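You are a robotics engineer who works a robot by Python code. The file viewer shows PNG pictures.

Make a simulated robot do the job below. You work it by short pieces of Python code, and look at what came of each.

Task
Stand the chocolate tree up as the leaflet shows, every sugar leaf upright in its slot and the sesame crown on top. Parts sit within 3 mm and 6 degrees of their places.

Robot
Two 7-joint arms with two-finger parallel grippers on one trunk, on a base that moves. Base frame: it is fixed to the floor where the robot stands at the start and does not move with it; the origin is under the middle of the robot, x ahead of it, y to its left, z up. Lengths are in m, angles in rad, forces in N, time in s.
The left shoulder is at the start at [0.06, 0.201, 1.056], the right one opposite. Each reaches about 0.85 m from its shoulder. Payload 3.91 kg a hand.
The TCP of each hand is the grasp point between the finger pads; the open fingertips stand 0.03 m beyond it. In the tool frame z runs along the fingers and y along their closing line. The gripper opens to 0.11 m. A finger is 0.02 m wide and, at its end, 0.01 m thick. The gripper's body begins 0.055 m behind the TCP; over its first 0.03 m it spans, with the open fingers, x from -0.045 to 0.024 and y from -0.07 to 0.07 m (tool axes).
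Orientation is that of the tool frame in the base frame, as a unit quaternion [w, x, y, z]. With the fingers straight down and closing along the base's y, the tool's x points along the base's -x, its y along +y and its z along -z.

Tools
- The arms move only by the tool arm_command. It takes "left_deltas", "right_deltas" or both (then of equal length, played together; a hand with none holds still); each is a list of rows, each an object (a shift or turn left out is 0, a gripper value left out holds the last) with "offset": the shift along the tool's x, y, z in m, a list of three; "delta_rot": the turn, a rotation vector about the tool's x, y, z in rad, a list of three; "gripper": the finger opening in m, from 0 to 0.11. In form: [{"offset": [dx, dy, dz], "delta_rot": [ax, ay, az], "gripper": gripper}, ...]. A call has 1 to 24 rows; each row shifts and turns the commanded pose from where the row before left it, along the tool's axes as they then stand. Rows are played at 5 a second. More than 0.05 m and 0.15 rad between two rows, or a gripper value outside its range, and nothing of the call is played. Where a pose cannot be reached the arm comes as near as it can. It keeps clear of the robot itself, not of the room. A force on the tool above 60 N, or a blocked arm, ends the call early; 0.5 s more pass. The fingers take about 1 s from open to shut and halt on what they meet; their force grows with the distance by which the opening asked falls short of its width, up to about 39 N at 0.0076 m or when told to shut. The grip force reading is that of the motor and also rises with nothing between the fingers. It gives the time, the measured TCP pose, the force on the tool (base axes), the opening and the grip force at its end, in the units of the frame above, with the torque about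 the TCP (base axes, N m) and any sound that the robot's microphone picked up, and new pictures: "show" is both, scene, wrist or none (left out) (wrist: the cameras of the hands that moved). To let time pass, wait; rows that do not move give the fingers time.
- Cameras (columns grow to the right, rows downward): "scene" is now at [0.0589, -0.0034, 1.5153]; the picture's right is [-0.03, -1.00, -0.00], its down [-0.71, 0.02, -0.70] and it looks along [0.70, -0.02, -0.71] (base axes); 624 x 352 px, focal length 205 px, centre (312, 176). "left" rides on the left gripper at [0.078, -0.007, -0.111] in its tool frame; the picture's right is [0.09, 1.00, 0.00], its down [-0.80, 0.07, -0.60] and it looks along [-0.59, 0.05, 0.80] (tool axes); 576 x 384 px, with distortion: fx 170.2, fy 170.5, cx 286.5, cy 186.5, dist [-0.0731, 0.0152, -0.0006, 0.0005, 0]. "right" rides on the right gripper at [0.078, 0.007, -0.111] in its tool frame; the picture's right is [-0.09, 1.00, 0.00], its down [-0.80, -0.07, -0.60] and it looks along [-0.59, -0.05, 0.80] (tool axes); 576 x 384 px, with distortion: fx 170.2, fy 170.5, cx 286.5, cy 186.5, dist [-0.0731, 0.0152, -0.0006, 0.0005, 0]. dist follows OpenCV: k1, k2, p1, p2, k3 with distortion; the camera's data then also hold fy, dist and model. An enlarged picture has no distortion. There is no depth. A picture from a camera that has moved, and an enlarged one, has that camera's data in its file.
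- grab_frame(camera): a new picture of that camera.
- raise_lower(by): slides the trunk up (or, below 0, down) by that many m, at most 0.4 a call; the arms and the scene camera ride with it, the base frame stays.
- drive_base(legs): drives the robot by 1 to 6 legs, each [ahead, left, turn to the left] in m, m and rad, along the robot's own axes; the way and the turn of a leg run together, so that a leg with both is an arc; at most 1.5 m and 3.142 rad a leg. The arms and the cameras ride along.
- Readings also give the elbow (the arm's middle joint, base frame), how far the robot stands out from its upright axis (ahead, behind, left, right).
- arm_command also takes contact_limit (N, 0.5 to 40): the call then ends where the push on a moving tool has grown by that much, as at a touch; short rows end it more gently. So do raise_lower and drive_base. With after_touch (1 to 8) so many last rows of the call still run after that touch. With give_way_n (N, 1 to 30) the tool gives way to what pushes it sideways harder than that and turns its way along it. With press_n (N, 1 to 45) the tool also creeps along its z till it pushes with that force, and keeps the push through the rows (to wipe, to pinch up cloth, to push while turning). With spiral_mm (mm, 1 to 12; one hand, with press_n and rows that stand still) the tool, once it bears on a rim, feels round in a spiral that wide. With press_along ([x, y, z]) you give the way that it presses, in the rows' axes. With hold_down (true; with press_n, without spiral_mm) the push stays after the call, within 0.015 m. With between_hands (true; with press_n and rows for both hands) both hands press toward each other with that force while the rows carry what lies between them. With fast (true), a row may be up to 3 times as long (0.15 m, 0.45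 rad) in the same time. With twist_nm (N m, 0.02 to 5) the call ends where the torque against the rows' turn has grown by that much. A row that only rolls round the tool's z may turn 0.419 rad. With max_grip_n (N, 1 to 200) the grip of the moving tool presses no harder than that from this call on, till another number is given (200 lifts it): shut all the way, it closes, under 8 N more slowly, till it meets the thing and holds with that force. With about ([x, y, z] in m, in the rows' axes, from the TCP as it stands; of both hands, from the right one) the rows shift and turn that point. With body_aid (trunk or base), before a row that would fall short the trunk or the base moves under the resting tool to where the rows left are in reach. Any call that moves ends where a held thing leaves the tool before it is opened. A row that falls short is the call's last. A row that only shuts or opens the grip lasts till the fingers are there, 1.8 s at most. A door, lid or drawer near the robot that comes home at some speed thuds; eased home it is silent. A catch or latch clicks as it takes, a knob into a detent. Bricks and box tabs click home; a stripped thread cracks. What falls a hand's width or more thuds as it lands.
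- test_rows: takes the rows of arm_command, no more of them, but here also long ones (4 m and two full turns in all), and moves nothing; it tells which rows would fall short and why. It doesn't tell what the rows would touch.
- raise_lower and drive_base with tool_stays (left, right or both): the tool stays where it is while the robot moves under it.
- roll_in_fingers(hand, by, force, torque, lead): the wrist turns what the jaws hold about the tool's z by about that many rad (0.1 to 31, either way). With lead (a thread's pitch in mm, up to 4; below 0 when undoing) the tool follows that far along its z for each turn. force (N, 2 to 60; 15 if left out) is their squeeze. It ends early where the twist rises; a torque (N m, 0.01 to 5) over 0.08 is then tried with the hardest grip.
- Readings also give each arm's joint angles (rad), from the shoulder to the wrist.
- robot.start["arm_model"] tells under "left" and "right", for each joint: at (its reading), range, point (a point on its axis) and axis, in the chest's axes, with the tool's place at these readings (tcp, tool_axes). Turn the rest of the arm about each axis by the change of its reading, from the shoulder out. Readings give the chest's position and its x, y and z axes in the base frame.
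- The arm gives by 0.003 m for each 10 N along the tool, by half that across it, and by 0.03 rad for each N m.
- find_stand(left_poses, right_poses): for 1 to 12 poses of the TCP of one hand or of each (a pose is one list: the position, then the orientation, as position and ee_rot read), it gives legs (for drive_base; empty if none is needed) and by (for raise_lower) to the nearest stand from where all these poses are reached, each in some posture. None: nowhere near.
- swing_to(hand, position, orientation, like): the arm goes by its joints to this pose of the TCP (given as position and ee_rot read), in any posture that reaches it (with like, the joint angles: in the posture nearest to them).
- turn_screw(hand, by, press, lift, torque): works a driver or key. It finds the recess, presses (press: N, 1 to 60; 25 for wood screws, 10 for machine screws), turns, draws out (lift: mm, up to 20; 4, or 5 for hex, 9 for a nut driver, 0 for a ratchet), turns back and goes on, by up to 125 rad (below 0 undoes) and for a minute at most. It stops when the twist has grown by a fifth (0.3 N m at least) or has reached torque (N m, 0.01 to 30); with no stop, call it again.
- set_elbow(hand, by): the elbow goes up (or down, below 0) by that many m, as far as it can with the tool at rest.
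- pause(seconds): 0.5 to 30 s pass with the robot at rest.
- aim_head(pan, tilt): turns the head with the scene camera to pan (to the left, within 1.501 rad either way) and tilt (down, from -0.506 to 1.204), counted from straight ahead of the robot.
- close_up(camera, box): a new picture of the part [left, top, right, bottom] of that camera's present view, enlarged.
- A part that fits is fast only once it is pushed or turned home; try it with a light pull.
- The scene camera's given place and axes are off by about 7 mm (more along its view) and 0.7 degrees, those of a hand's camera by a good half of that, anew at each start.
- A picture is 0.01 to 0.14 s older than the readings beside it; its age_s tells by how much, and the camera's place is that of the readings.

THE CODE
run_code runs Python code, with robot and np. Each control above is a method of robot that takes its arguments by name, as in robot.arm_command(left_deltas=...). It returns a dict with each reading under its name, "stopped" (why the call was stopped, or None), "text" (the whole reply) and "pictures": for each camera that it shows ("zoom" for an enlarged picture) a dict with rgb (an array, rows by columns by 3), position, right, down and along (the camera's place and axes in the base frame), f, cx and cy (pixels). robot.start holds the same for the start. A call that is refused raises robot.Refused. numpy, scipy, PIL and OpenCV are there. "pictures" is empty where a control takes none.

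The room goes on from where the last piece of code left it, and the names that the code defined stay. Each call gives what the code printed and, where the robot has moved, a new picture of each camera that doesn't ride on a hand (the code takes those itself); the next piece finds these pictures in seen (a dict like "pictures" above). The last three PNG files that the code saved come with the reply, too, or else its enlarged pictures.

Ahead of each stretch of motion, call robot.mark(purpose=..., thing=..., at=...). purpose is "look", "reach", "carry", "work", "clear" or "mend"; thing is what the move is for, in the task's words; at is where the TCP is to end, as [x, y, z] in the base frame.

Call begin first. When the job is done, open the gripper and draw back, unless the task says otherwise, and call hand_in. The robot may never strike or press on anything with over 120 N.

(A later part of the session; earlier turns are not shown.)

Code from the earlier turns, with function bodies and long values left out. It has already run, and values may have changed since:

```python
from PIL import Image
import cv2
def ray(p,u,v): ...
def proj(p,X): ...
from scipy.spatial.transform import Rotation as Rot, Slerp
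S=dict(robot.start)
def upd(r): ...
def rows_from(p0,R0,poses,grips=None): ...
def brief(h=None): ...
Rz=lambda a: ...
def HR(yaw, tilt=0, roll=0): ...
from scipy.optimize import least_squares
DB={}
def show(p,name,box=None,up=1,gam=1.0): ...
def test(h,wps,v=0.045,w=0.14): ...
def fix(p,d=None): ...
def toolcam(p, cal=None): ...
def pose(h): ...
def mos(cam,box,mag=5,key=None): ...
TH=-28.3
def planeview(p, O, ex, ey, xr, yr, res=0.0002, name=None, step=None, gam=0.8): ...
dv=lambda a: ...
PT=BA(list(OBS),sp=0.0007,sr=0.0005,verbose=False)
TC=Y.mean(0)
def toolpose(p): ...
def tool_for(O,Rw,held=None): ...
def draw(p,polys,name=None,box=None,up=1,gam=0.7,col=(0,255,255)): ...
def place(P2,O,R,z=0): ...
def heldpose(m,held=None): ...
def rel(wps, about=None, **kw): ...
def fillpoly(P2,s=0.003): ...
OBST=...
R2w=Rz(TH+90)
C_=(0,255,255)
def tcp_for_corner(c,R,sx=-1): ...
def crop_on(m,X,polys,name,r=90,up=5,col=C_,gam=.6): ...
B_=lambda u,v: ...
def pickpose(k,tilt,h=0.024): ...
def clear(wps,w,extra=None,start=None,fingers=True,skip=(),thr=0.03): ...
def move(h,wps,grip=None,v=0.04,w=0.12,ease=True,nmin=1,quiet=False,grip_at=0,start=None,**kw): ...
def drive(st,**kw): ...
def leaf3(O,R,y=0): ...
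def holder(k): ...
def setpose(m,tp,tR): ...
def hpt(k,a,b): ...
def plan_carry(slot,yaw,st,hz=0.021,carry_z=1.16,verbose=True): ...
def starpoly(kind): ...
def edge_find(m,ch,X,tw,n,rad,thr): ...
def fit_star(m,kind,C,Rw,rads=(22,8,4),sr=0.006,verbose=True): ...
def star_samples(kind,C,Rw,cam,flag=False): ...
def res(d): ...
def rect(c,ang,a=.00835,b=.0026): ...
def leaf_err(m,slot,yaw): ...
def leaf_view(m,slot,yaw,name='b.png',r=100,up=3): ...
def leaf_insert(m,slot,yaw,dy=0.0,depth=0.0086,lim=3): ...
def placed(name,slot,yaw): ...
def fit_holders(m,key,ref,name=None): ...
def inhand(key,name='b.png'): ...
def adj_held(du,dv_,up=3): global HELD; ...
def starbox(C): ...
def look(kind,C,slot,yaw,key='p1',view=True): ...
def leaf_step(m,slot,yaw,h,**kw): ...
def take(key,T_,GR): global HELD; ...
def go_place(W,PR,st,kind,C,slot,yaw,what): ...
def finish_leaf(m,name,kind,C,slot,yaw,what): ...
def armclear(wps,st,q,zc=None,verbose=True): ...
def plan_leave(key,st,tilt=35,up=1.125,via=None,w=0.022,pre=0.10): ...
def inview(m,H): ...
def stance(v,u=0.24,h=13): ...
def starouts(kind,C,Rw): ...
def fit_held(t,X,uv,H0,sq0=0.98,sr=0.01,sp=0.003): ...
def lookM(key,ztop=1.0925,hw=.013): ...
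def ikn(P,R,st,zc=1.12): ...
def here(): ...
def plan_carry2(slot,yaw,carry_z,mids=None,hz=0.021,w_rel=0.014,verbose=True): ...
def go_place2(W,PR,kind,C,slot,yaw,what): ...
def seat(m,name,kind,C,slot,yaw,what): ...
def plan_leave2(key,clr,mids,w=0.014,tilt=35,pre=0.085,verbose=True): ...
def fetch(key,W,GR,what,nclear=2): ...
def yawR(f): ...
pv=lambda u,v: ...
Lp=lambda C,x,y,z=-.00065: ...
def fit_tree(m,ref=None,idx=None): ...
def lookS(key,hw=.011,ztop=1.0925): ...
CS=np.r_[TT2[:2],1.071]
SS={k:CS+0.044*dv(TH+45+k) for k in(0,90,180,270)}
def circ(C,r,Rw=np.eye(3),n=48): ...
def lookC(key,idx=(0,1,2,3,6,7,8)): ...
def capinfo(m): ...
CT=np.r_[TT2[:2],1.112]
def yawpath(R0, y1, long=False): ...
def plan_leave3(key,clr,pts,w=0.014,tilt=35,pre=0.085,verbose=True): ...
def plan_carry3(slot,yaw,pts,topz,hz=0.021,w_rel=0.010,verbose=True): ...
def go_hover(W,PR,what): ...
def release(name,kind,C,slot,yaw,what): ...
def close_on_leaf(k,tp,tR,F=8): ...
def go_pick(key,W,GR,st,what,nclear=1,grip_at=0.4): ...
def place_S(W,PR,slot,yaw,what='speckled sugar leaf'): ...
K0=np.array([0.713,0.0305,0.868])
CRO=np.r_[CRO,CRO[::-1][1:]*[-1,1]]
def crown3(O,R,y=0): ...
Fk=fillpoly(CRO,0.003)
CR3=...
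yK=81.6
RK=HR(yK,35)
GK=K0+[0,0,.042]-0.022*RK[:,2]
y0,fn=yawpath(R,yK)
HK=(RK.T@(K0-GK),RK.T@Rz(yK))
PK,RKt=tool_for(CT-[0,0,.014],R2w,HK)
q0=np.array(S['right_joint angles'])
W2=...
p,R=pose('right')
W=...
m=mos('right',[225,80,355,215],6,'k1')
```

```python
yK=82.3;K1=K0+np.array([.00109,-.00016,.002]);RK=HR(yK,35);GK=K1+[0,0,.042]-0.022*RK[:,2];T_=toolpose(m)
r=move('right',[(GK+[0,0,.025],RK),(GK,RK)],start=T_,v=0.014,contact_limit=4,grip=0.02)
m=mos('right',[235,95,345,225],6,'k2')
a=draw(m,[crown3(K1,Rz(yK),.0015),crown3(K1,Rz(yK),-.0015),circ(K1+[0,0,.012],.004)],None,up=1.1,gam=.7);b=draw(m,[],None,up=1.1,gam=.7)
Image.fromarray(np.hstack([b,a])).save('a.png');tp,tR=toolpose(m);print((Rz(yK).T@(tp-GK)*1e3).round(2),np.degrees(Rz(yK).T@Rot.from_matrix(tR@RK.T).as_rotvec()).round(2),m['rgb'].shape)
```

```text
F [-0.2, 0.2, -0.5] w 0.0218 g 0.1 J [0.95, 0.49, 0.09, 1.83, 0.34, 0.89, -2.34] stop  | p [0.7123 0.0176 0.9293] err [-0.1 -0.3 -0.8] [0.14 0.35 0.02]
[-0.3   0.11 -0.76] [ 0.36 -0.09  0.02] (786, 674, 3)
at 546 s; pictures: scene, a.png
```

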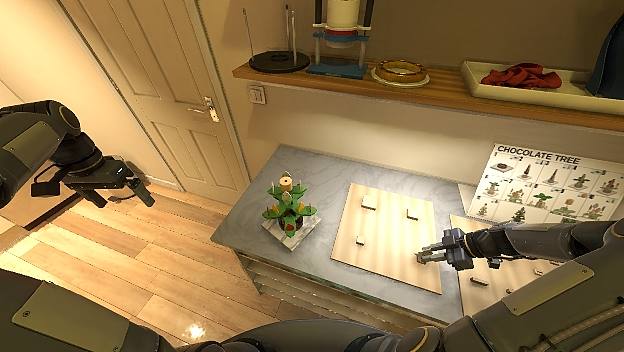

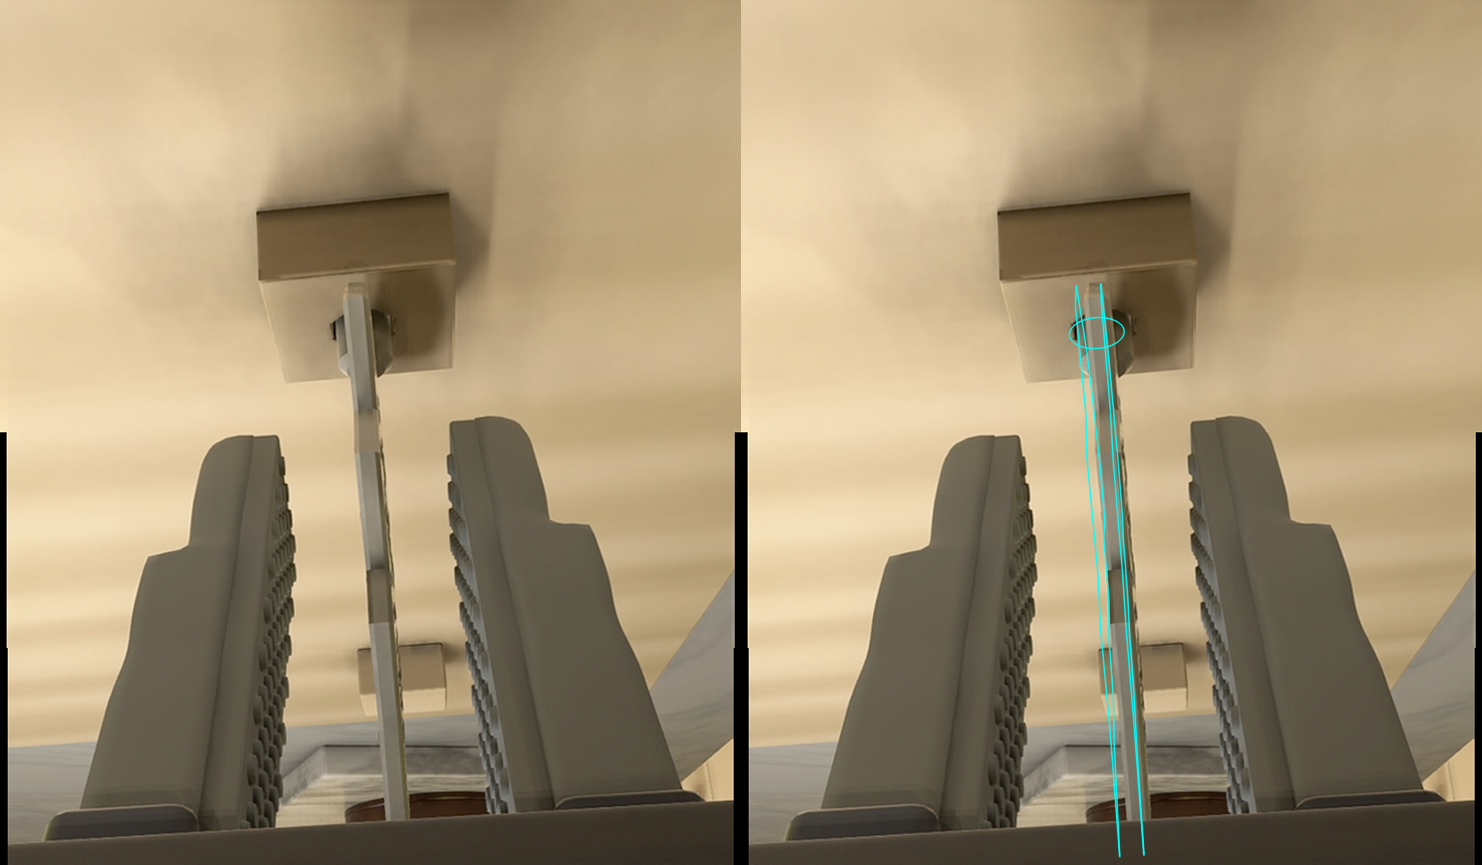

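```python
r=upd(robot.arm_command(right_deltas=[{'offset':[0,0.0007,0],'gripper':0.012}],max_grip_n=12))
r=upd(robot.arm_command(right_deltas=[{'gripper':0.0}],max_grip_n=12));print('grip w',S['right_grip_width'],'g',S['right_grasp_force'],'F',S['right_ft_force'])
if 0.001<S['right_grip_width']<0.005:
    k3=mos('right',[235,60,345,225],6,'k3');z3=S['chest position'][2]
    robot.mark(purpose='carry',thing='sesame crown',at=[float(x) for x in PK])
    r=upd(robot.raise_lower(by=0.04,contact_limit=6));brief('right');print(S['chest position'][2]-z3)
    k4=mos('right',[235,60,345,225],6,'k4')
    Image.fromarray(np.hstack([draw(k,[],None,box=[150,50,560,720],up=1.6,gam=.7) for k in(k3,k4)])).save('a.png')
```

```text
grip w 0.0026 g 25.7 F [0.7, 0.9, 0.3]
right p [0.7121, 0.0182, 0.9555] q [0.224, -0.626, 0.72, 0.2] F [0.0, 0.0, -0.2] M [0.01, 0.01, -0.03] w 0.0025 g 12.4 J [0.937, 0.483, 0.077, 1.838, 0.34, 0.894, -2.337] el [0.5256, -0.048, 1.3773]
t 550.5 stopped None base [0.2845, 0.3321, 0.225] chest [0.2846, 0.3308, 1.1431]
0.02279999999999993
at 550 s; pictures: scene, a.png
```

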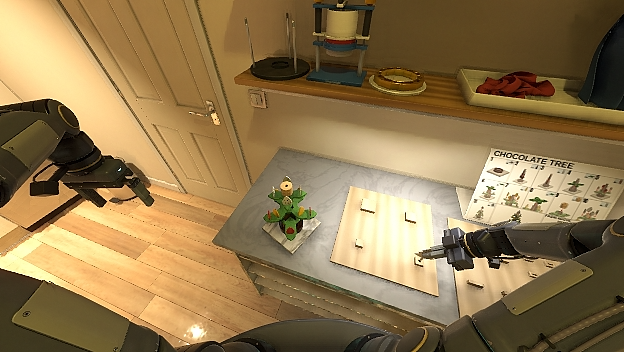

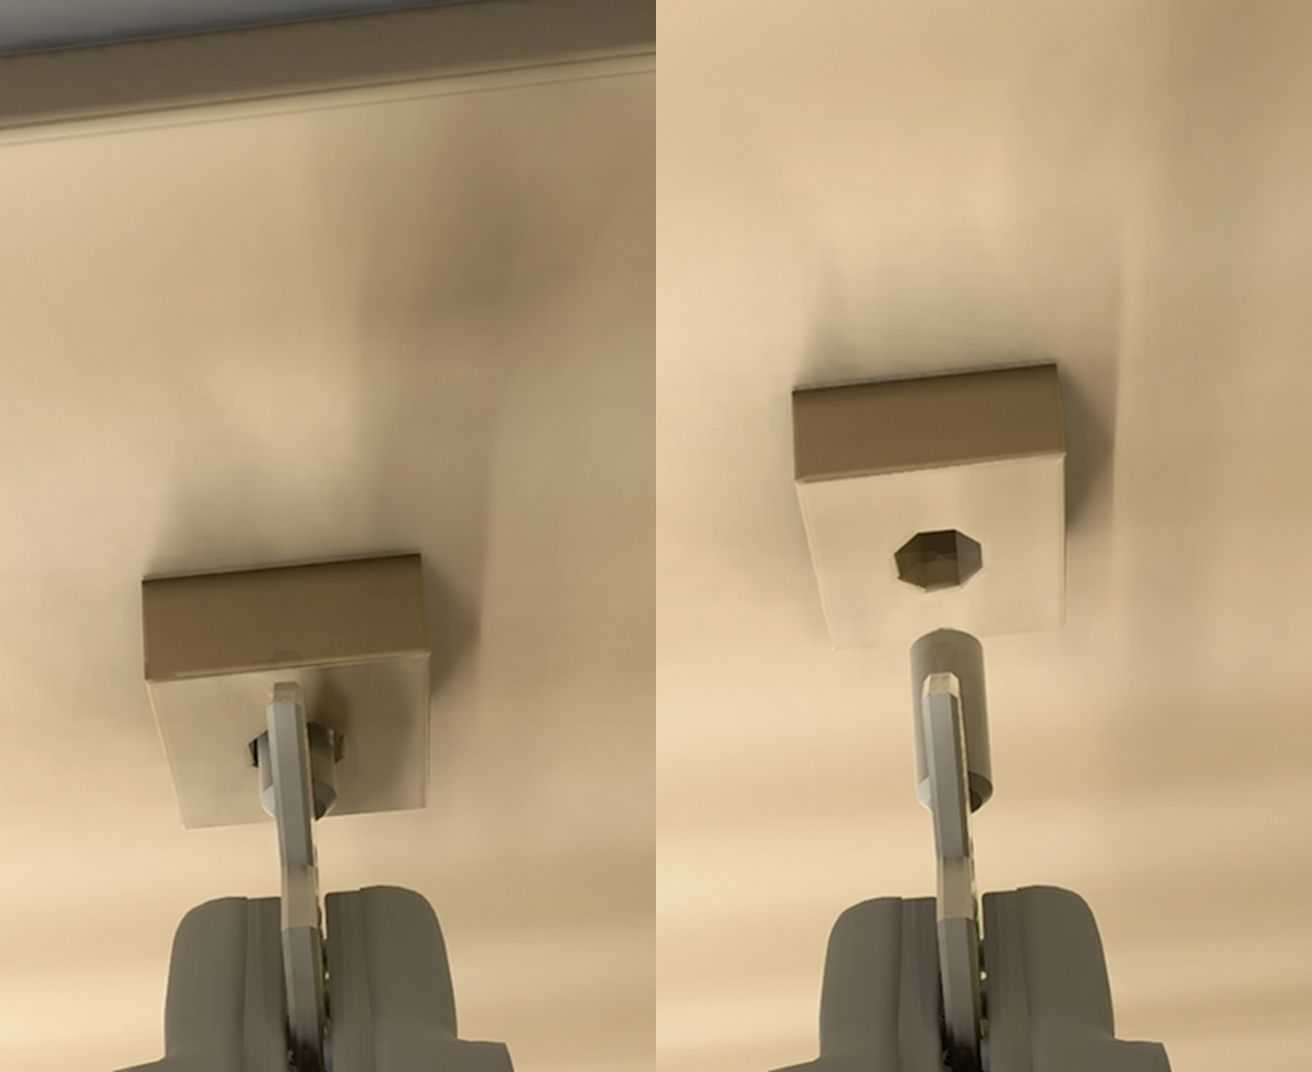

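```python
print([l for l in r['text'].split('\n') if 'trunk' in l.lower()])
D=lambda u,v:(150+(u+.5)/1.6-.5,50+(v+.5)/1.6-.5)
obs={'k3':[D(*a) for a in[(146,680),(430,652),(184,829),(426,807),(143,580),(421,553)]],'k4':[D(*a) for a in[(140,482),(409,453),(177,648),(408,626),(137,391),(401,363)]],
 'k1':[((u+.5)/1.3-.5,(v+.5)/1.3-.5) for u,v in[(374,165),(585,140),(407,312),(587,295),(372,97),(580,73)]]}
def hmod(x,s): 
    return np.array([(-1,-1,0),(-1,1,0),(1,-1,0),(1,1,0),(-1,-1,-x[4]/s),(-1,1,-x[4]/s)])*s@Rz(x[3]).T+x[:3]
for s in(.014,.0145,.015):
    out=[]
    for k in obs:
        p_=fix(DB[k]);so=least_squares(lambda x:(np.array([proj(p_,a) for a in hmod(x,s)])-obs[k]).ravel(),[.714,.03,.882,82,.012],x_scale=[1e-3]*3+[1,1e-3]);out.append(so.x);print(s,k,so.x.round(4),np.abs(so.fun).max().round(1))
t=toolcam(DB['k4']);print(t['f'])
ims=[planeview(DB[k],np.array([.714,.0303,.8805]),-Rz(82)[:,0],Rz(82)[:,1]*-1,(-.025,.025),(-.03,.02),res=0.0001,step=0.005) for k in('s5_stars','s16','s0_tray')]
Image.fromarray(np.hstack(ims)).save('a.png')
show(DB['k4'],'b.png',box=[270,410,400,690],up=4,gam=.7)
```

```text
['trunk travel left (down, up): [-0.59, 0.0]']
0.014 k3 [7.14500e-01 3.70000e-02 8.77500e-01 8.25674e+01 1.19000e-02] 0.9
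0.014 k4 [7.13600e-01 3.81000e-02 8.76000e-01 8.26826e+01 1.19000e-02] 0.9
0.014 k1 [7.15300e-01 3.77000e-02 8.75100e-01 8.28145e+01 1.18000e-02] 1.5
0.0145 k3 [7.15300e-01 4.21000e-02 8.74100e-01 8.25674e+01 1.24000e-02] 0.9
0.0145 k4 [7.14400e-01 4.33000e-02 8.71600e-01 8.26826e+01 1.23000e-02] 0.9
0.0145 k1 [7.16200e-01 4.29000e-02 8.70000e-01 8.28145e+01 1.22000e-02] 1.5
0.015 k3 [7.16100e-01 4.73000e-02 8.70600e-01 8.25674e+01 1.28000e-02] 0.9
0.015 k4 [7.15200e-01 4.85000e-02 8.67200e-01 8.26826e+01 1.28000e-02] 0.9
0.015 k1 [7.17100e-01 4.80000e-02 8.65000e-01 8.28145e+01 1.26000e-02] 1.5
997.8
at 550 s; pictures: a.png, b.png
```

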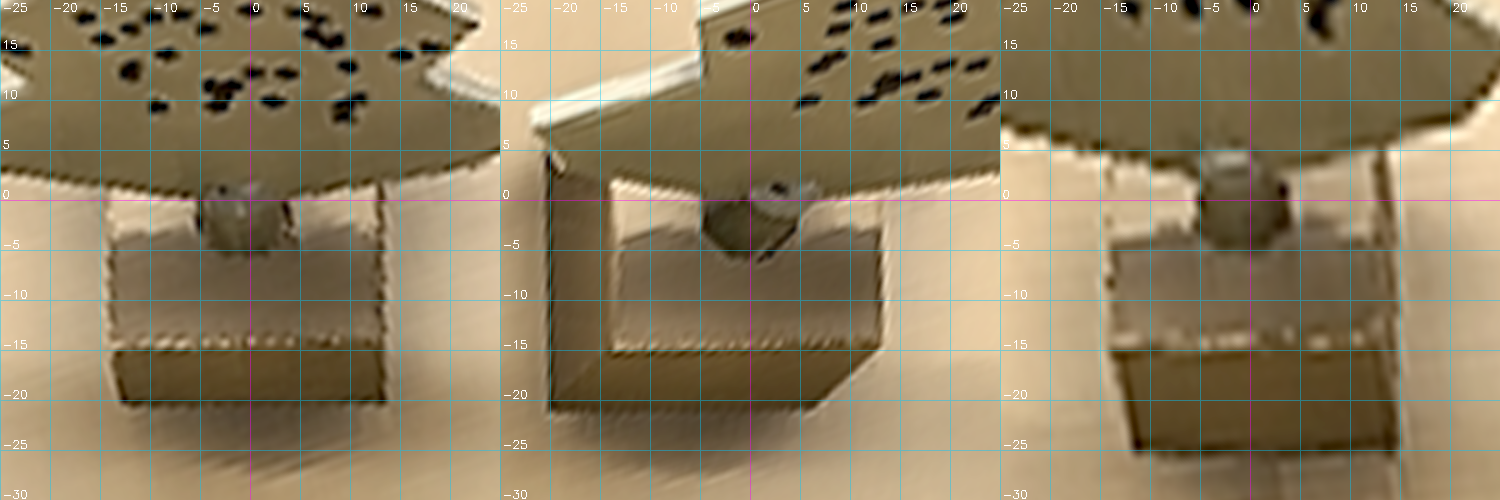

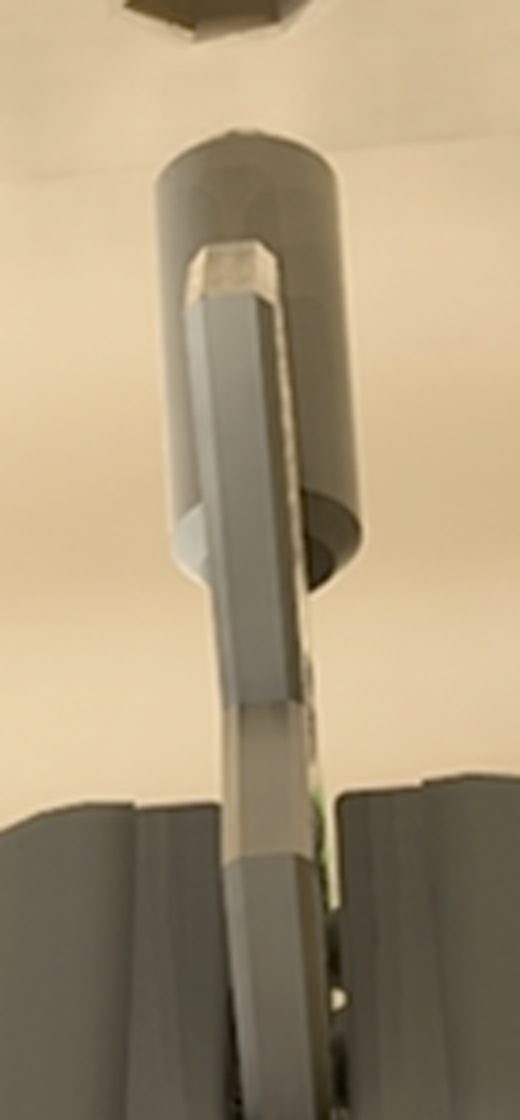

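```python
E=lambda u,v:(270+(u+.5)/4-.5,410+(v+.5)/4-.5)
p3=fix(DB['k3']);tp3,tR3=toolpose(p3);t4=toolcam(DB['k4'])
for s in(.0133,.0136,.0139):
    so=least_squares(lambda x:(np.array([proj(p3,a) for a in hmod(x,s)])-obs['k3']).ravel(),[.714,.03,.882,82,.012],x_scale=[1e-3]*3+[1,1e-3])
    Hc=tR3.T@(so.x[:3]-tp3);up_=tR3.T@np.array([0,0,1.]);up_[1]=0;up_/=np.linalg.norm(up_)
    def onax(uv):
        o,d=ray(t4,*uv);A=np.c_[d,-up_];l=np.linalg.lstsq(A[[0,2]],(Hc-o)[[0,2]],rcond=None)[0];return o+l[0]*d,l[1]
    a1,h1=onax(E(156,187));a2,h2=onax(E(339,182));b1,h3=onax(E(170,543));b2,h4=onax(E(363,528));tip,h5=onax(E(242,128))
    print(s,so.x.round(4),'Hc',Hc.round(4),'dia %.2f %.2f'%((a2-a1)[1]*1e3,(b2-b1)[1]*1e3),'y %.2f %.2f'%((a1+a2)[1]*500,(b1+b2)[1]*500),'h rim %.1f top %.1f tip %.1f'%((h1+h2)*500,(h3+h4)*500,h5*1e3))
    if s==.0136: Hk=(tip*[1,0,1]+[0,(a1+a2)[1]/2,0],up_.copy())
xk=np.cross([0,1,0],Hk[1]);HELD=(Hk[0],np.array([xk,[0,1,0],Hk[1]]).T);print(HELD)
```

```text
0.0133 [7.13400e-01 2.98000e-02 8.82300e-01 8.25674e+01 1.14000e-02] Hc [0.0175 0.0002 0.0463] dia 7.56 7.73 y 0.18 0.08 h rim -11.8 top 4.9 tip -14.6
0.0136 [7.13900e-01 3.28000e-02 8.80300e-01 8.25674e+01 1.16000e-02] Hc [0.0161 0.0001 0.0498] dia 7.73 7.91 y 0.10 0.00 h rim -12.1 top 5.0 tip -15.0
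0.0139 [7.14400e-01 3.59000e-02 8.78200e-01 8.25674e+01 1.19000e-02] Hc [0.0148 0.0001 0.0533] dia 7.90 8.08 y 0.03 -0.08 h rim -12.4 top 5.1 tip -15.3
(array([0.02471923, 0.00010273, 0.06203832]), array([[-0.81895516,  0.        , -0.57385752],
       [ 0.        ,  1.        ,  0.        ],
       [ 0.57385752,  0.        , -0.81895516]]))
at 550 s; pictures: none, as the robot has not moved
```

```python
ms=mos('scene',[405,228,470,282],6,'s18');tp,tR=toolpose(fix(DB['k4']))
O,Rw=tp+tR@HELD[0],tR@HELD[1]
sy=np.sign((tR.T@(ms['position']-tp))[1]);print(sy)
F=lambda y:np.array([(-.01,y,0.0),(-.01,y,.0297),(.01,y,.0297),(.01,y,0.0)])@tR.T+tp
pin=np.array([(-.004,0,.02),(-.004,0,.003),(0,0,0),(.004,0,.003),(.004,0,.02)])@Rw.T+O
c=proj(ms,O+[0,0,.035]).astype(int);bx=[c[0]-70,c[1]-70,c[0]+110,c[1]+70]
a=draw(ms,[F(sy*.0013),F(sy*.011),pin,crown3(O+Rw@[0,0,.0025],Rw,sy*.0015)],None,box=bx,up=4,gam=.8,col=[C_,(255,0,255),C_,(255,255,0)]);b=draw(ms,[],None,box=bx,up=4,gam=.8)
Image.fromarray(np.hstack([b,a])).save('a.png')
planeview(ms,O+Rw@[0,sy*.0015,0],-Rw[:,0],Rw[:,2],(-.045,.045),(-.015,.10),res=0.0001,step=0.005,name='b.png');print(Rw.T@(F(sy*.0013)-O).T*1e3)
```

```text
1.0
[[ -7.16766369   9.87590456  -6.50319859 -23.54676685]
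 [  1.19727212   1.19727212   1.19727212   1.19727212]
 [ 70.73049332  46.40752514  34.9303748   59.25334298]]
at 550 s; pictures: a.png, b.png
```

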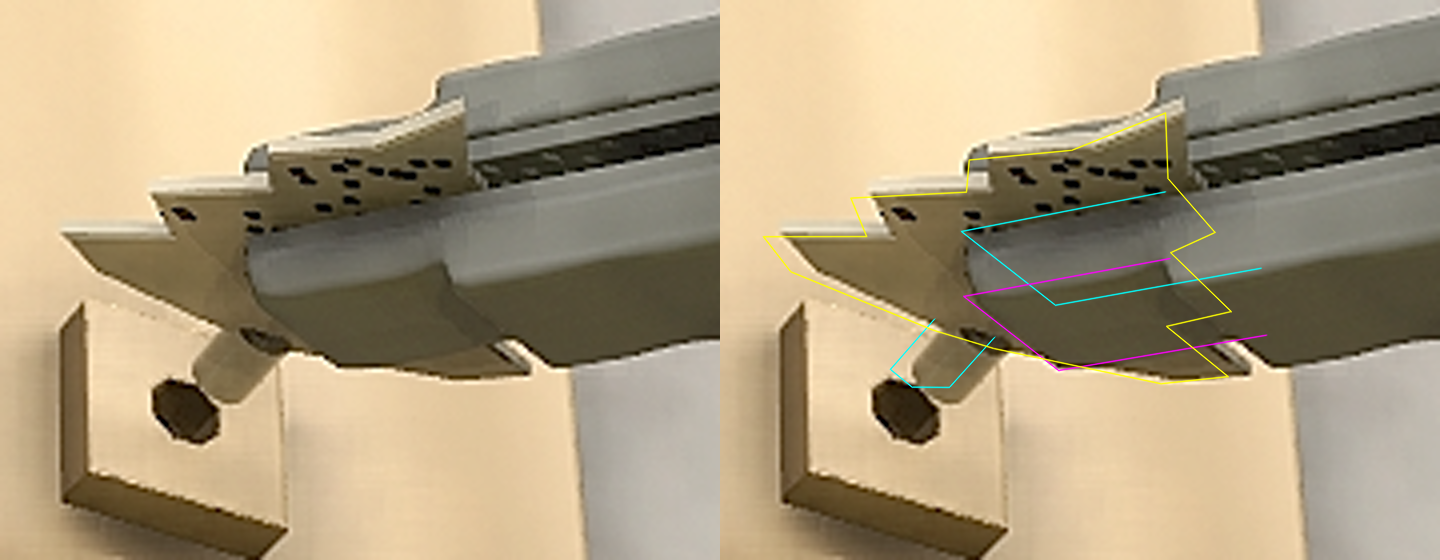

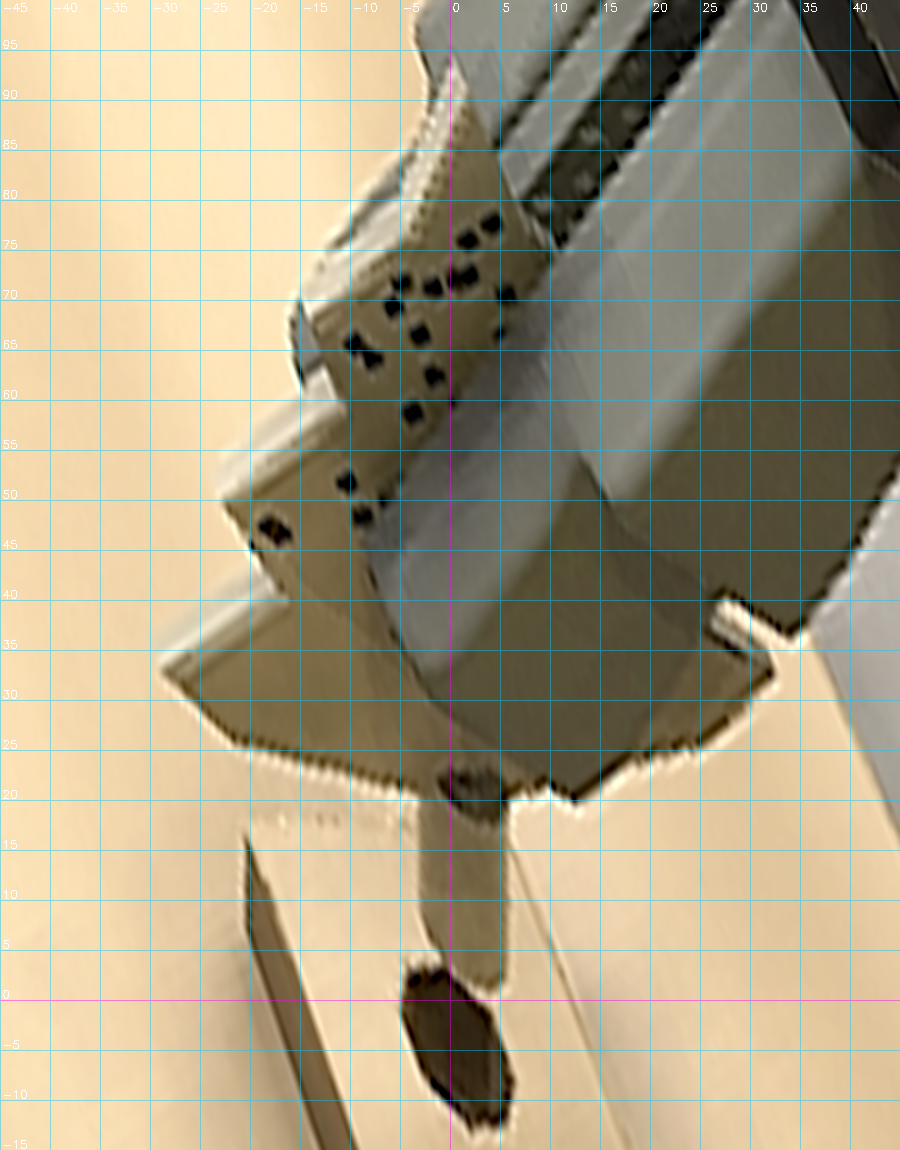

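```python
dray=HELD[0]-t4['position'];dray/=np.linalg.norm(dray);HELD=(HELD[0]-0.0016*dray,HELD[1]);OBST.pop('crown',None)
PK,RKt=tool_for(CT,R2w);p,R=pose('right');ex=(CR3+[0,0,.003])@HELD[1].T+HELD[0]
W=[(p+[0.012,0.025,.035],R),(np.array([0.79,0.18,1.075]),Slerp([0,1],Rot.from_matrix([R,RKt]))(.3).as_matrix()),(np.array([0.785,0.38,1.195]),RKt),(PK+[0,0,.028],RKt),(PK+[0,0,.009],RKt)]
o=clear(W,0.003,ex);test('right',W);q=armclear([(p,R)]+W,here(),np.array(S['right_joint angles']))
def pinfo(m,name='b.png'):
    O,Rw=heldpose(m);print('tip rel hole mm',(R2w.T@(O-CT)*1e3).round(2),'deg',np.degrees(Rot.from_matrix(R2w.T@Rw).as_rotvec()).round(2))
    crop_on(m,CT,[circ(CT,.019),circ(CT,.0056),circ(O+Rw@[0,0,.003],.0039,Rw),np.array([O])],name,r=140,up=2.3,col=[(255,0,255)]*2+[C_]*2,gam=.6);return O,Rw
if q[1]>0.3 and all(v[0]>0.015 for k,v in o.items() if k!='capT') and o['capT'][0]>0.009:
    r=move('right',W,v=0.033,w=0.1)
    m=mos('right',[200,45,375,205],6,'k5');U=fit_star(m,'S',CS,R2w);O,Rw=pinfo(m)
    im=draw(m,starouts('S',CS,R2w)+[circ(CT,.019)],None,up=1,gam=.7,col=(255,0,255))
    for u in U: cv2.circle(im,(int(u[0]),int(u[1])),2,(0,255,255),-1)
    Image.fromarray(im).save('a.png')
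```

```text
51 {'table': (0.0271, 0), 'spkD': (0.0259, 44, [0.02, 0.0, 0.06]), 'capT': (0.012, 50, [0.022, 0.004, 0.059])}
every row is in reach
   [ 0.87  0.41  0.09  1.85  0.33  0.93 -2.23] e 0.000 m 0.77 [(0.52, 1.4), (0.58, 1.32), (0.71, 1.16), (0.71, 1.1)]
   [ 0.48  0.33  0.17  1.83  0.3   0.83 -1.65] e 0.000 m 0.83 [(0.51, 1.43), (0.59, 1.37), (0.75, 1.24), (0.75, 1.19)]
   [-0.2   0.3   0.15  1.71 -0.07  0.72 -0.55] e 0.000 m 0.94 [(0.49, 1.45), (0.55, 1.42), (0.69, 1.36), (0.7, 1.31)]
   [-0.5   0.49  0.1   1.55 -0.23  0.71 -0.2 ] e 0.000 m 1.10 [(0.51, 1.45), (0.55, 1.43), (0.65, 1.37), (0.67, 1.31)]
   [-0.49  0.51  0.09  1.59 -0.23  0.66 -0.2 ] e 0.000 m 1.06 [(0.51, 1.45), (0.56, 1.42), (0.65, 1.35), (0.67, 1.3)]
arm axis to shelf (np.float64(0.151), array([0.762, 0.066, 1.243]), array([0.79 , 0.18 , 1.075]))
F [-0.4, 0.0, 0.0] w 0.0025 g 13.0 J [-0.5, 0.51, 0.08, 1.6, -0.23, 0.65, -0.2] stop  | p [0.7634 0.4991 1.1851] err [ 1.8 -0.5  0.1] [-0.02 -0.07  0.1 ]
star fit n 77 med|e| 0.15 mean -0.12 d mm [1.27 2.69 1.94] [-0.11  0.1   0.25]
tip rel hole mm [ 3.13 -1.02 10.64] deg [-0.04  0.14  0.35]
at 556 s; pictures: scene, b.png, a.png
```

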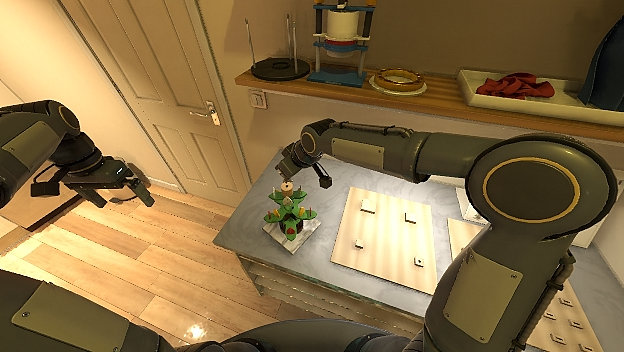

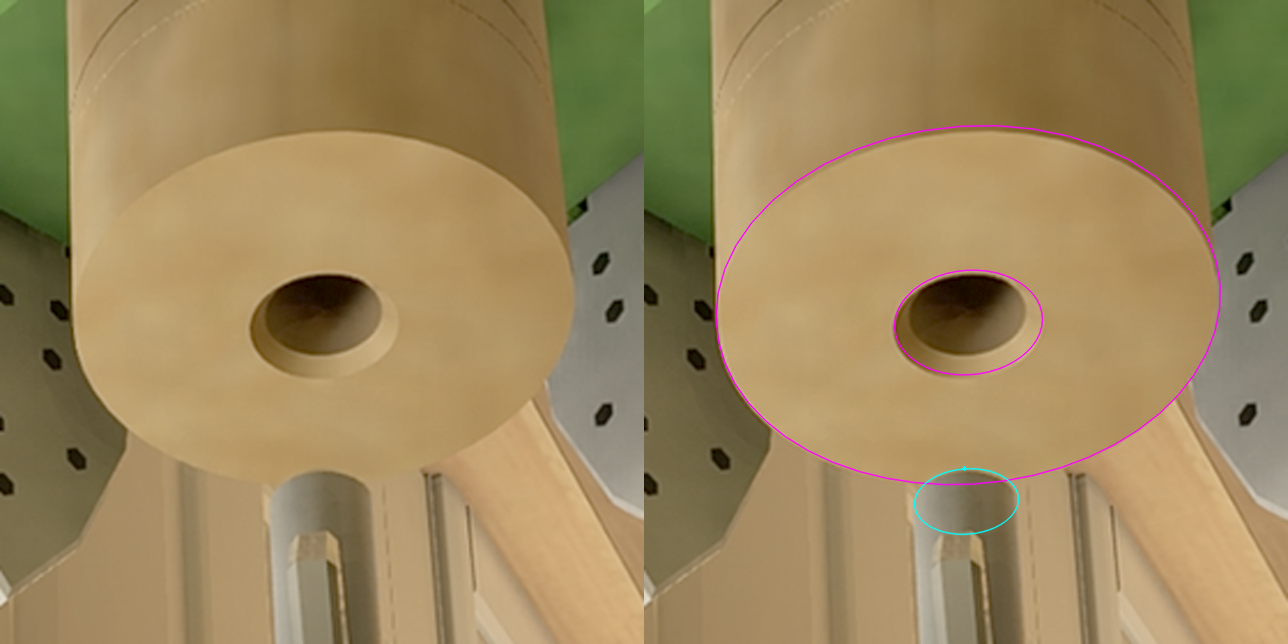

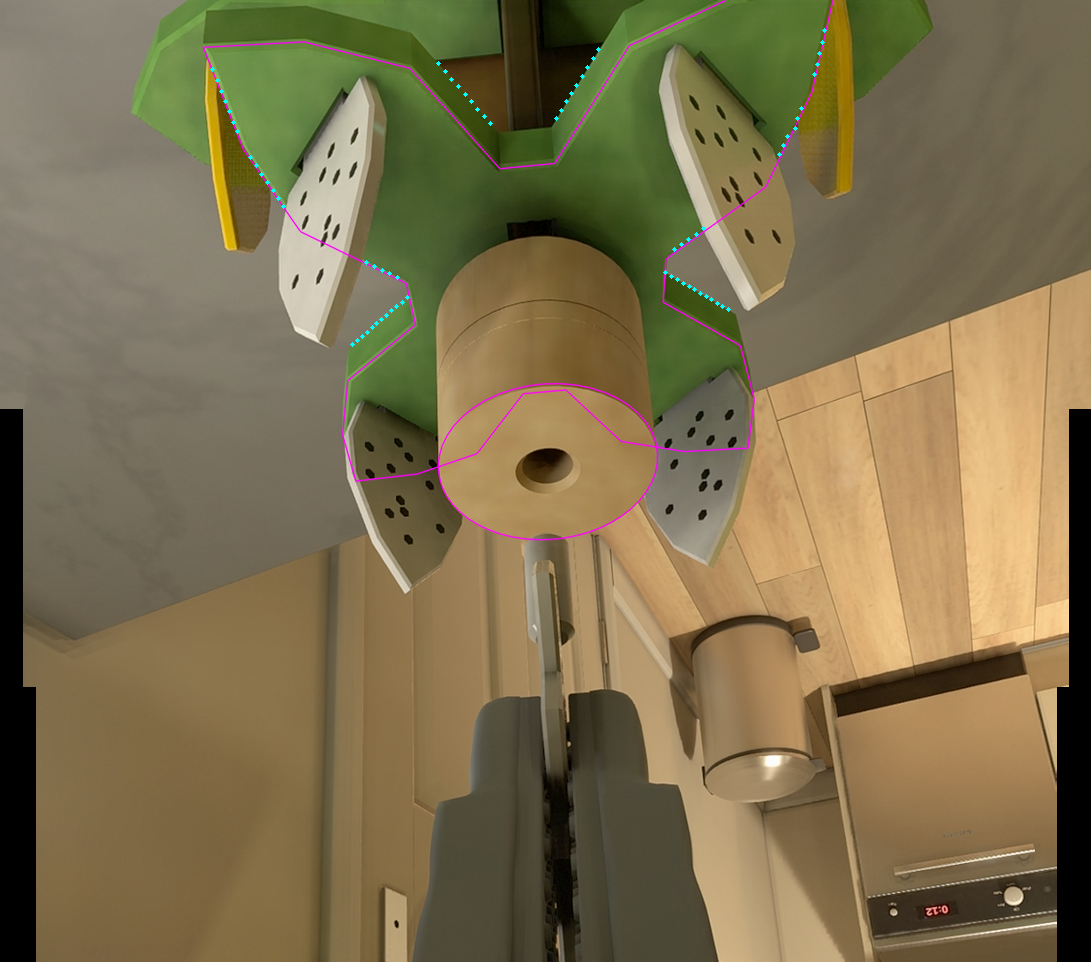

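```python
CT2=CT+R2w@np.array([0.0003,0,0.0001])
r=rel([np.r_[(CT2-O)[:2],CT2[2]+0.0003-O[2]]],v=0.0035,contact_limit=3)
m=mos('right',[200,45,375,205],6,'k6');U=fit_star(m,'S',CS,R2w);O,Rw=pinfo(m)
```

```text
F [-1.0, -0.9, -0.6] w 0.0025 g 12.5 J [-0.5, 0.51, 0.08, 1.63, -0.24, 0.62, -0.19] stop  | p [0.7604 0.4985 1.1742] err [-0.8  1.4 -0.6] [ 0.07 -0.03 -0.  ]
star fit n 83 med|e| 0.14 mean -0.05 d mm [1.21 0.35 2.34] [-0.16  0.11  0.24]
tip rel hole mm [-0.99  0.27  0.11] deg [-0.04  0.11  0.33]
at 557 s; pictures: scene, b.png
```

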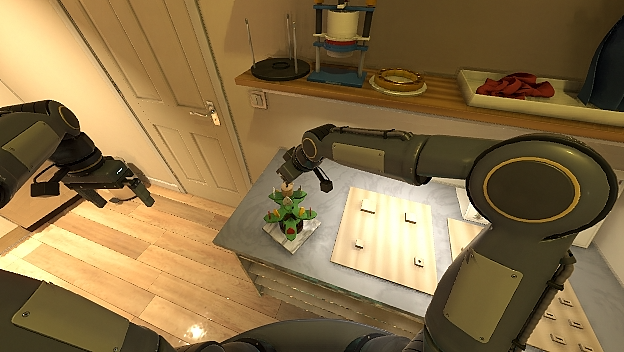

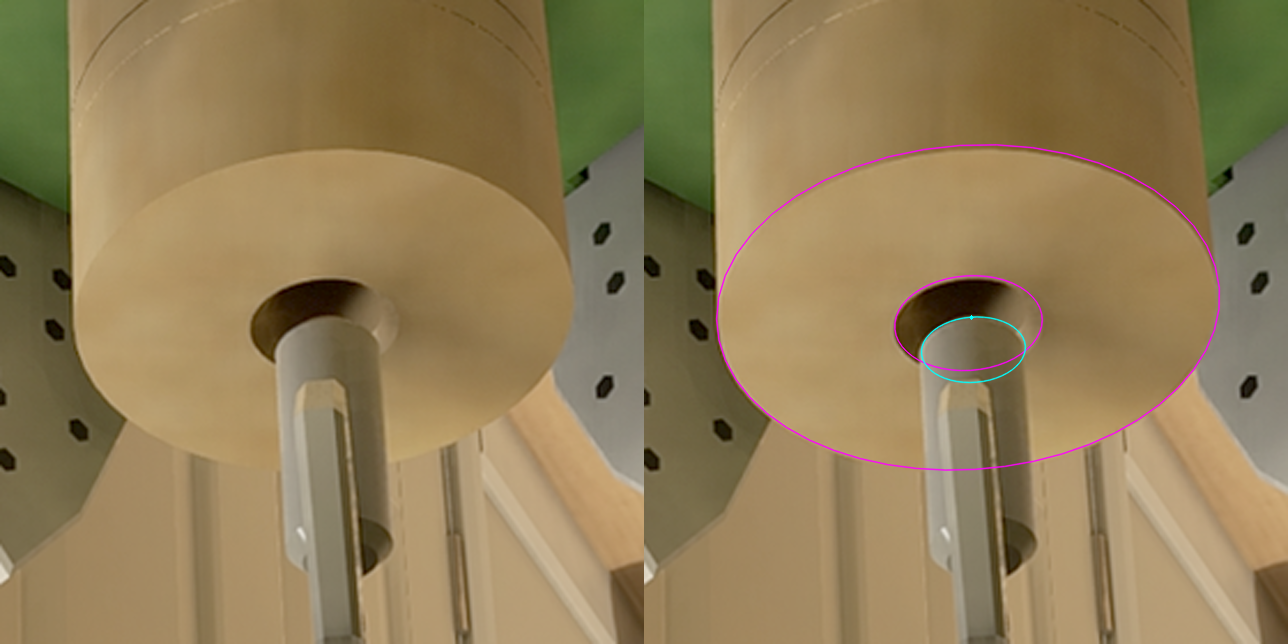

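```python
p,R=pose('right');c=R2w@np.array([0.0011,-0.00025,0])
zs=-np.cumsum([.5,.7,.8,.9,.9,1,1.1,1.3,1.4,1.4,1.3,1.2,1.1,1,1,1,1,1,1,1])*1e-3;print(zs[-1])
rows=rows_from(p,R,[(p+c*min(1,(i+1)/2)+[0,0,z_],R) for i,z_ in enumerate(zs)])
r=upd(robot.arm_command(right_deltas=rows,contact_limit=3));brief('right')
m=mos('right',[200,45,375,205],6,'k7');U=fit_star(m,'S',CS,R2w);O,Rw=pinfo(m)
```

```text
-0.0206
right p [0.7624, 0.4984, 1.1569] q [0.257, -0.49, 0.818, 0.155] F [-0.3, -1.0, -0.7] M [-0.01, 0.02, -0.03] w 0.0025 g 12.5 J [-0.492, 0.532, 0.075, 1.653, -0.241, 0.569, -0.195] el [0.5381, 0.1576, 1.4491]
t 561.5 stopped stopped in row 19 (right hand): the force on the tool changed by as much as was asked; the commanded pose now lies on the row's line, as far along as the tool got base [0.2845, 0.3321, 0.225] chest [0.2864, 0.3307, 1.1466]
star fit n 81 med|e| 0.13 mean -0.02 d mm [2.16 2.21 2.01] [-0.12  0.07  0.35]
tip rel hole mm [  0.72  -0.28 -16.93] deg [0.07 0.11 0.41]
at 561 s; pictures: scene, b.png
```

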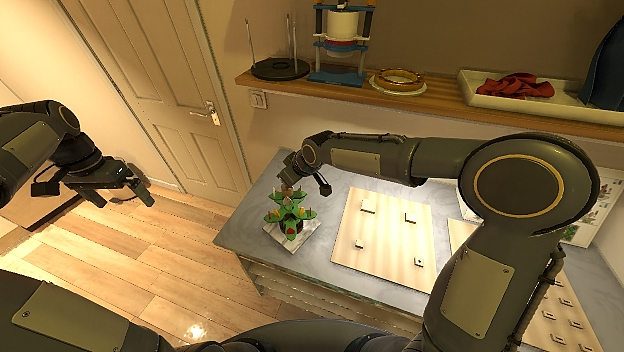

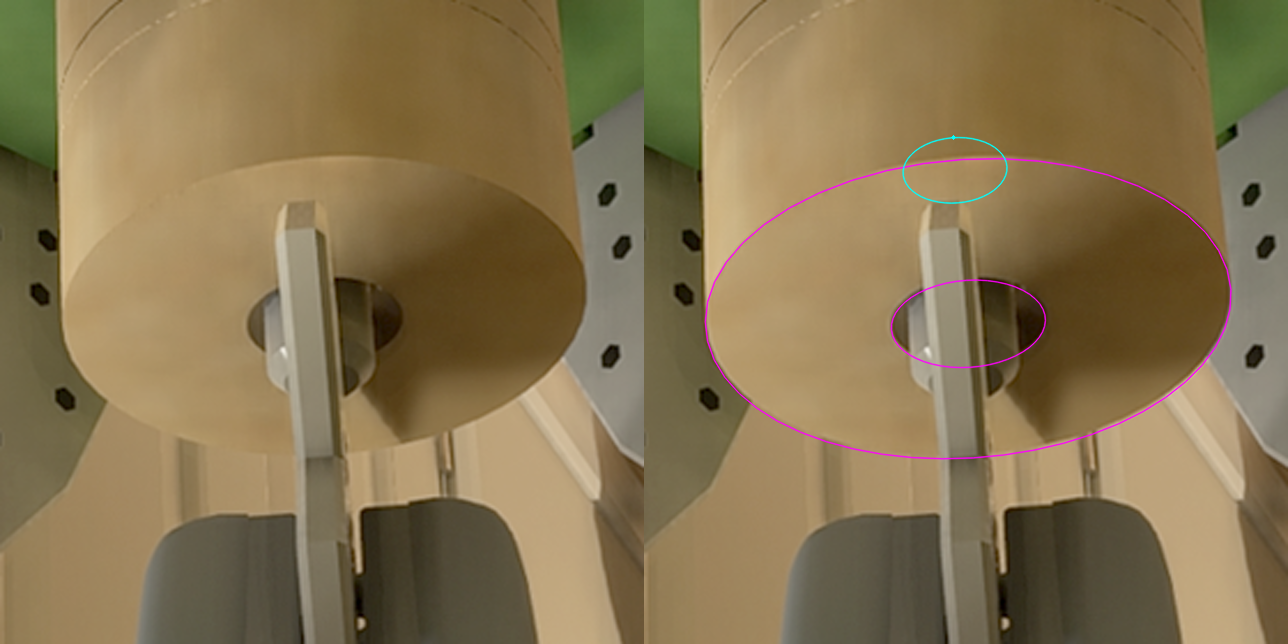

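```python
robot.mark(purpose='clear',thing='sesame crown',at=[float(x) for x in pose('right')[0]-0.06*pose('right')[1][:,2]])
r=upd(robot.arm_command(right_deltas=[{'gripper':0.024}]));print(S['right_grip_width'],S['right_ft_force'])
m=mos('right',[200,45,375,225],6,'k8');U=fit_star(m,'S',CS,R2w)
KO=CT2-[0,0,.014];OBST['crownT']=CR3@R2w.T+KO
draw(m,[crown3(KO,R2w,.0015),crown3(KO,R2w,-.0015),circ(CT2,.019)]+[leaf3(SS[k]+[0,0,.002],Rz(TH+135+k)) for k in SS],'a.png',up=1,gam=.7)
```

```text
0.0237 [-0.4, 0.0, 0.6]
star fit n 80 med|e| 0.15 mean -0.03 d mm [1.44 1.34 2.09] [-0.1   0.05  0.28]
at 562 s; pictures: scene, a.png
```

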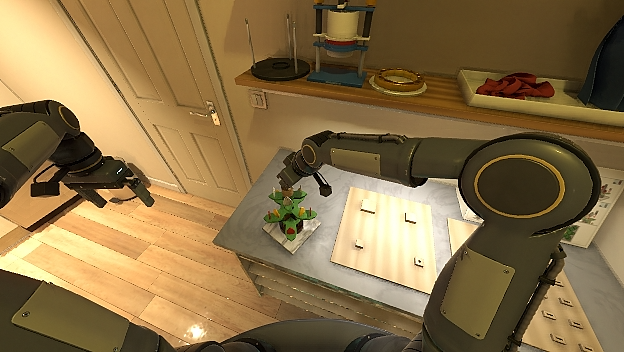

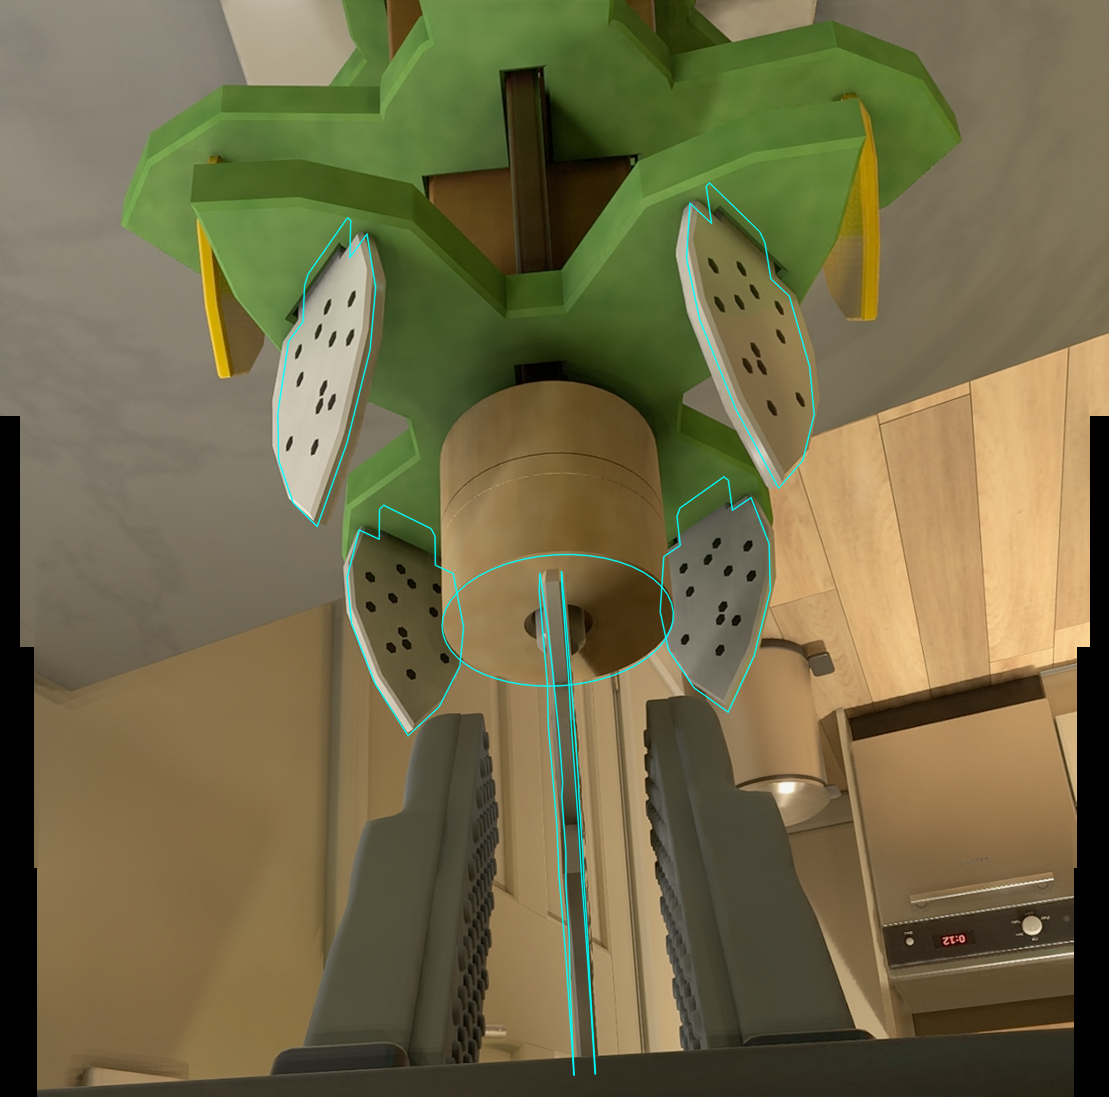

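```python
yP=TH+45;dP=dv(yP);tilt=31;RP=HR(yP,tilt);wP=0.052;rc=0.168/np.sqrt(2)
print('slab model z',OBST['slab'][:,2].min(),OBST['slab'][:,2].max(),'half diag',[np.linalg.norm((PT[k]-TC)[:2]).round(4) for k in('s2_far','s2_right','s2_left')])
front=np.r_[TC[:2],0.8597+0.0026+0.0192*np.sin(np.radians(tilt))]-(rc-wP/2)*dP
PP=tcp_for_corner(front,RP);print('contact tcp',PP,'low corner z',(PP+RP@[.0096,0,.0297])[2])
p,R=pose('right');y0,fn=yawpath(R,yP)
W=[(p-0.035*dv(TH+90)+[0,0,.018],R),(p-0.085*dv(TH+90)+[0,0,.02],R),(np.r_[TC[:2],1.12]+0.165*dv(222),fn(.6,RP)),(PP-0.055*dP+[0,0,.10],RP),(PP-0.022*dP+[0,0,.022],RP)]
clear(W[:2],0.024);clear(W[2:],wP,start=W[1]);clear([(PP-0.012*dP,RP),(PP,RP)],wP,start=W[-1])
goal=np.array([1.0369,0.5385,0]);mv=0.263*dv(7.5);print('end off by',((TC+mv-goal)[:2]*1e3).round(0))
W3=[(PP,RP),(PP+mv,RP),(PP+mv-0.06*dP+[0,0,.04],RP)]
armclear([(p,R)]+W+W3,here(),np.array(S['right_joint angles']));test('right',W+W3)
```

```text
slab model z 0.8598792394315693 0.8748792394315693 half diag [np.float64(0.1183), np.float64(0.1182), np.float64(0.1186)]
contact tcp [0.65621806 0.47790519 0.89270223] low corner z 0.8623000000000001
9 {'crownT': (0.0102, 2, [-0.01, -0.012, 0.027]), 'table': (0.2611, 0)}
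29 {'table': (0.0178, 28), 'slab': (0.0247, 28, [-0.01, 0.026, 0.03])}
5 {'slab': (0.0033, 4, [-0.01, 0.029, 0.027]), 'table': (-0.0042, 3), 'starL': (0.0256, 3, [-0.042, 0.01, -0.055])}
end off by [-9.  7.]
   [-0.46  0.42  0.09  1.74 -0.22  0.59 -0.23] e 0.000 m 0.91 [(0.5, 1.46), (0.54, 1.42), (0.64, 1.34), (0.65, 1.29)]
   [-0.4   0.28  0.1   1.89 -0.18  0.58 -0.3 ] e 0.000 m 0.77 [(0.47, 1.46), (0.52, 1.43), (0.62, 1.35), (0.64, 1.29)]
   [-0.94  0.25 -0.23  2.21 -0.84  0.5   0.97] e 0.001 m 0.44 [(0.43, 1.48), (0.45, 1.42), (0.51, 1.29), (0.54, 1.23)]
   [-1.36  0.86 -0.49  2.16 -1.08  0.29  1.92] e 0.001 m 0.49 [(0.36, 1.44), (0.39, 1.35), (0.45, 1.17), (0.48, 1.11)]
   [-1.46  1.28 -0.74  2.07 -1.02 -0.1   2.04] e 0.001 m 0.58 [(0.31, 1.35), (0.36, 1.27), (0.48, 1.09), (0.51, 1.03)]
   [-1.42  1.37 -0.76  2.   -1.   -0.16  2.03] e 0.000 m 0.65 [(0.32, 1.32), (0.37, 1.24), (0.5, 1.07), (0.53, 1.01)]
   [-0.39  1.31 -0.05  1.13 -1.01  0.48  1.09] e 0.001 m 0.75 [(0.62, 1.27), (0.66, 1.21), (0.75, 1.07), (0.78, 1.01)]
   [-0.53  1.13 -0.15  1.44 -1.06  0.4   1.28] e 0.000 m 0.93 [(0.58, 1.34), (0.62, 1.26), (0.7, 1.11), (0.73, 1.05)]
arm axis to shelf (np.float64(0.231), array([0.716, 0.415, 1.277]), array([0.752, 0.483, 1.166]))
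every row is in reach
at 562 s; pictures: scene
```

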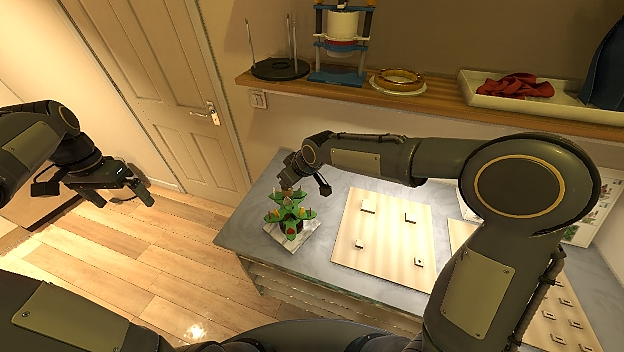

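```python
r=move('right',W[:2],v=0.02,quiet=True)
robot.mark(purpose='reach',thing='base of the chocolate tree',at=[float(x) for x in PP])
r=move('right',W[2:],v=0.03,w=0.1,grip=wP,grip_at=0.2,max_grip_n=200)
m=mos('right',[170,100,420,240],5,'e1')
sq=lambda C,z_,a=0:place(np.array([(1,1),(-1,1),(-1,-1),(1,-1),(1,1)])*.084,np.r_[C[:2],z_],Rz(TH+a))
draw(m,[sq(TC,.8757),sq(TC,.8597),circ(TC,.047)],'a.png',up=1,gam=.7,col=(255,0,255))
ms=mos('scene',[255,155,330,250],6,'s19');show(ms,'b.png',up=1.8,gam=.8)
```

```text
F [0.1, 0.2, -0.7] w 0.0518 g 0.1 J [-1.48, 1.28, -0.75, 2.07, -1.18, -0.11, 2.21] stop  | p [0.6355 0.4713 0.9154] err [ 0.4 -0.2  0.7] [-0.12 -0.06 -0.18]
at 567 s; pictures: scene, a.png, b.png
```

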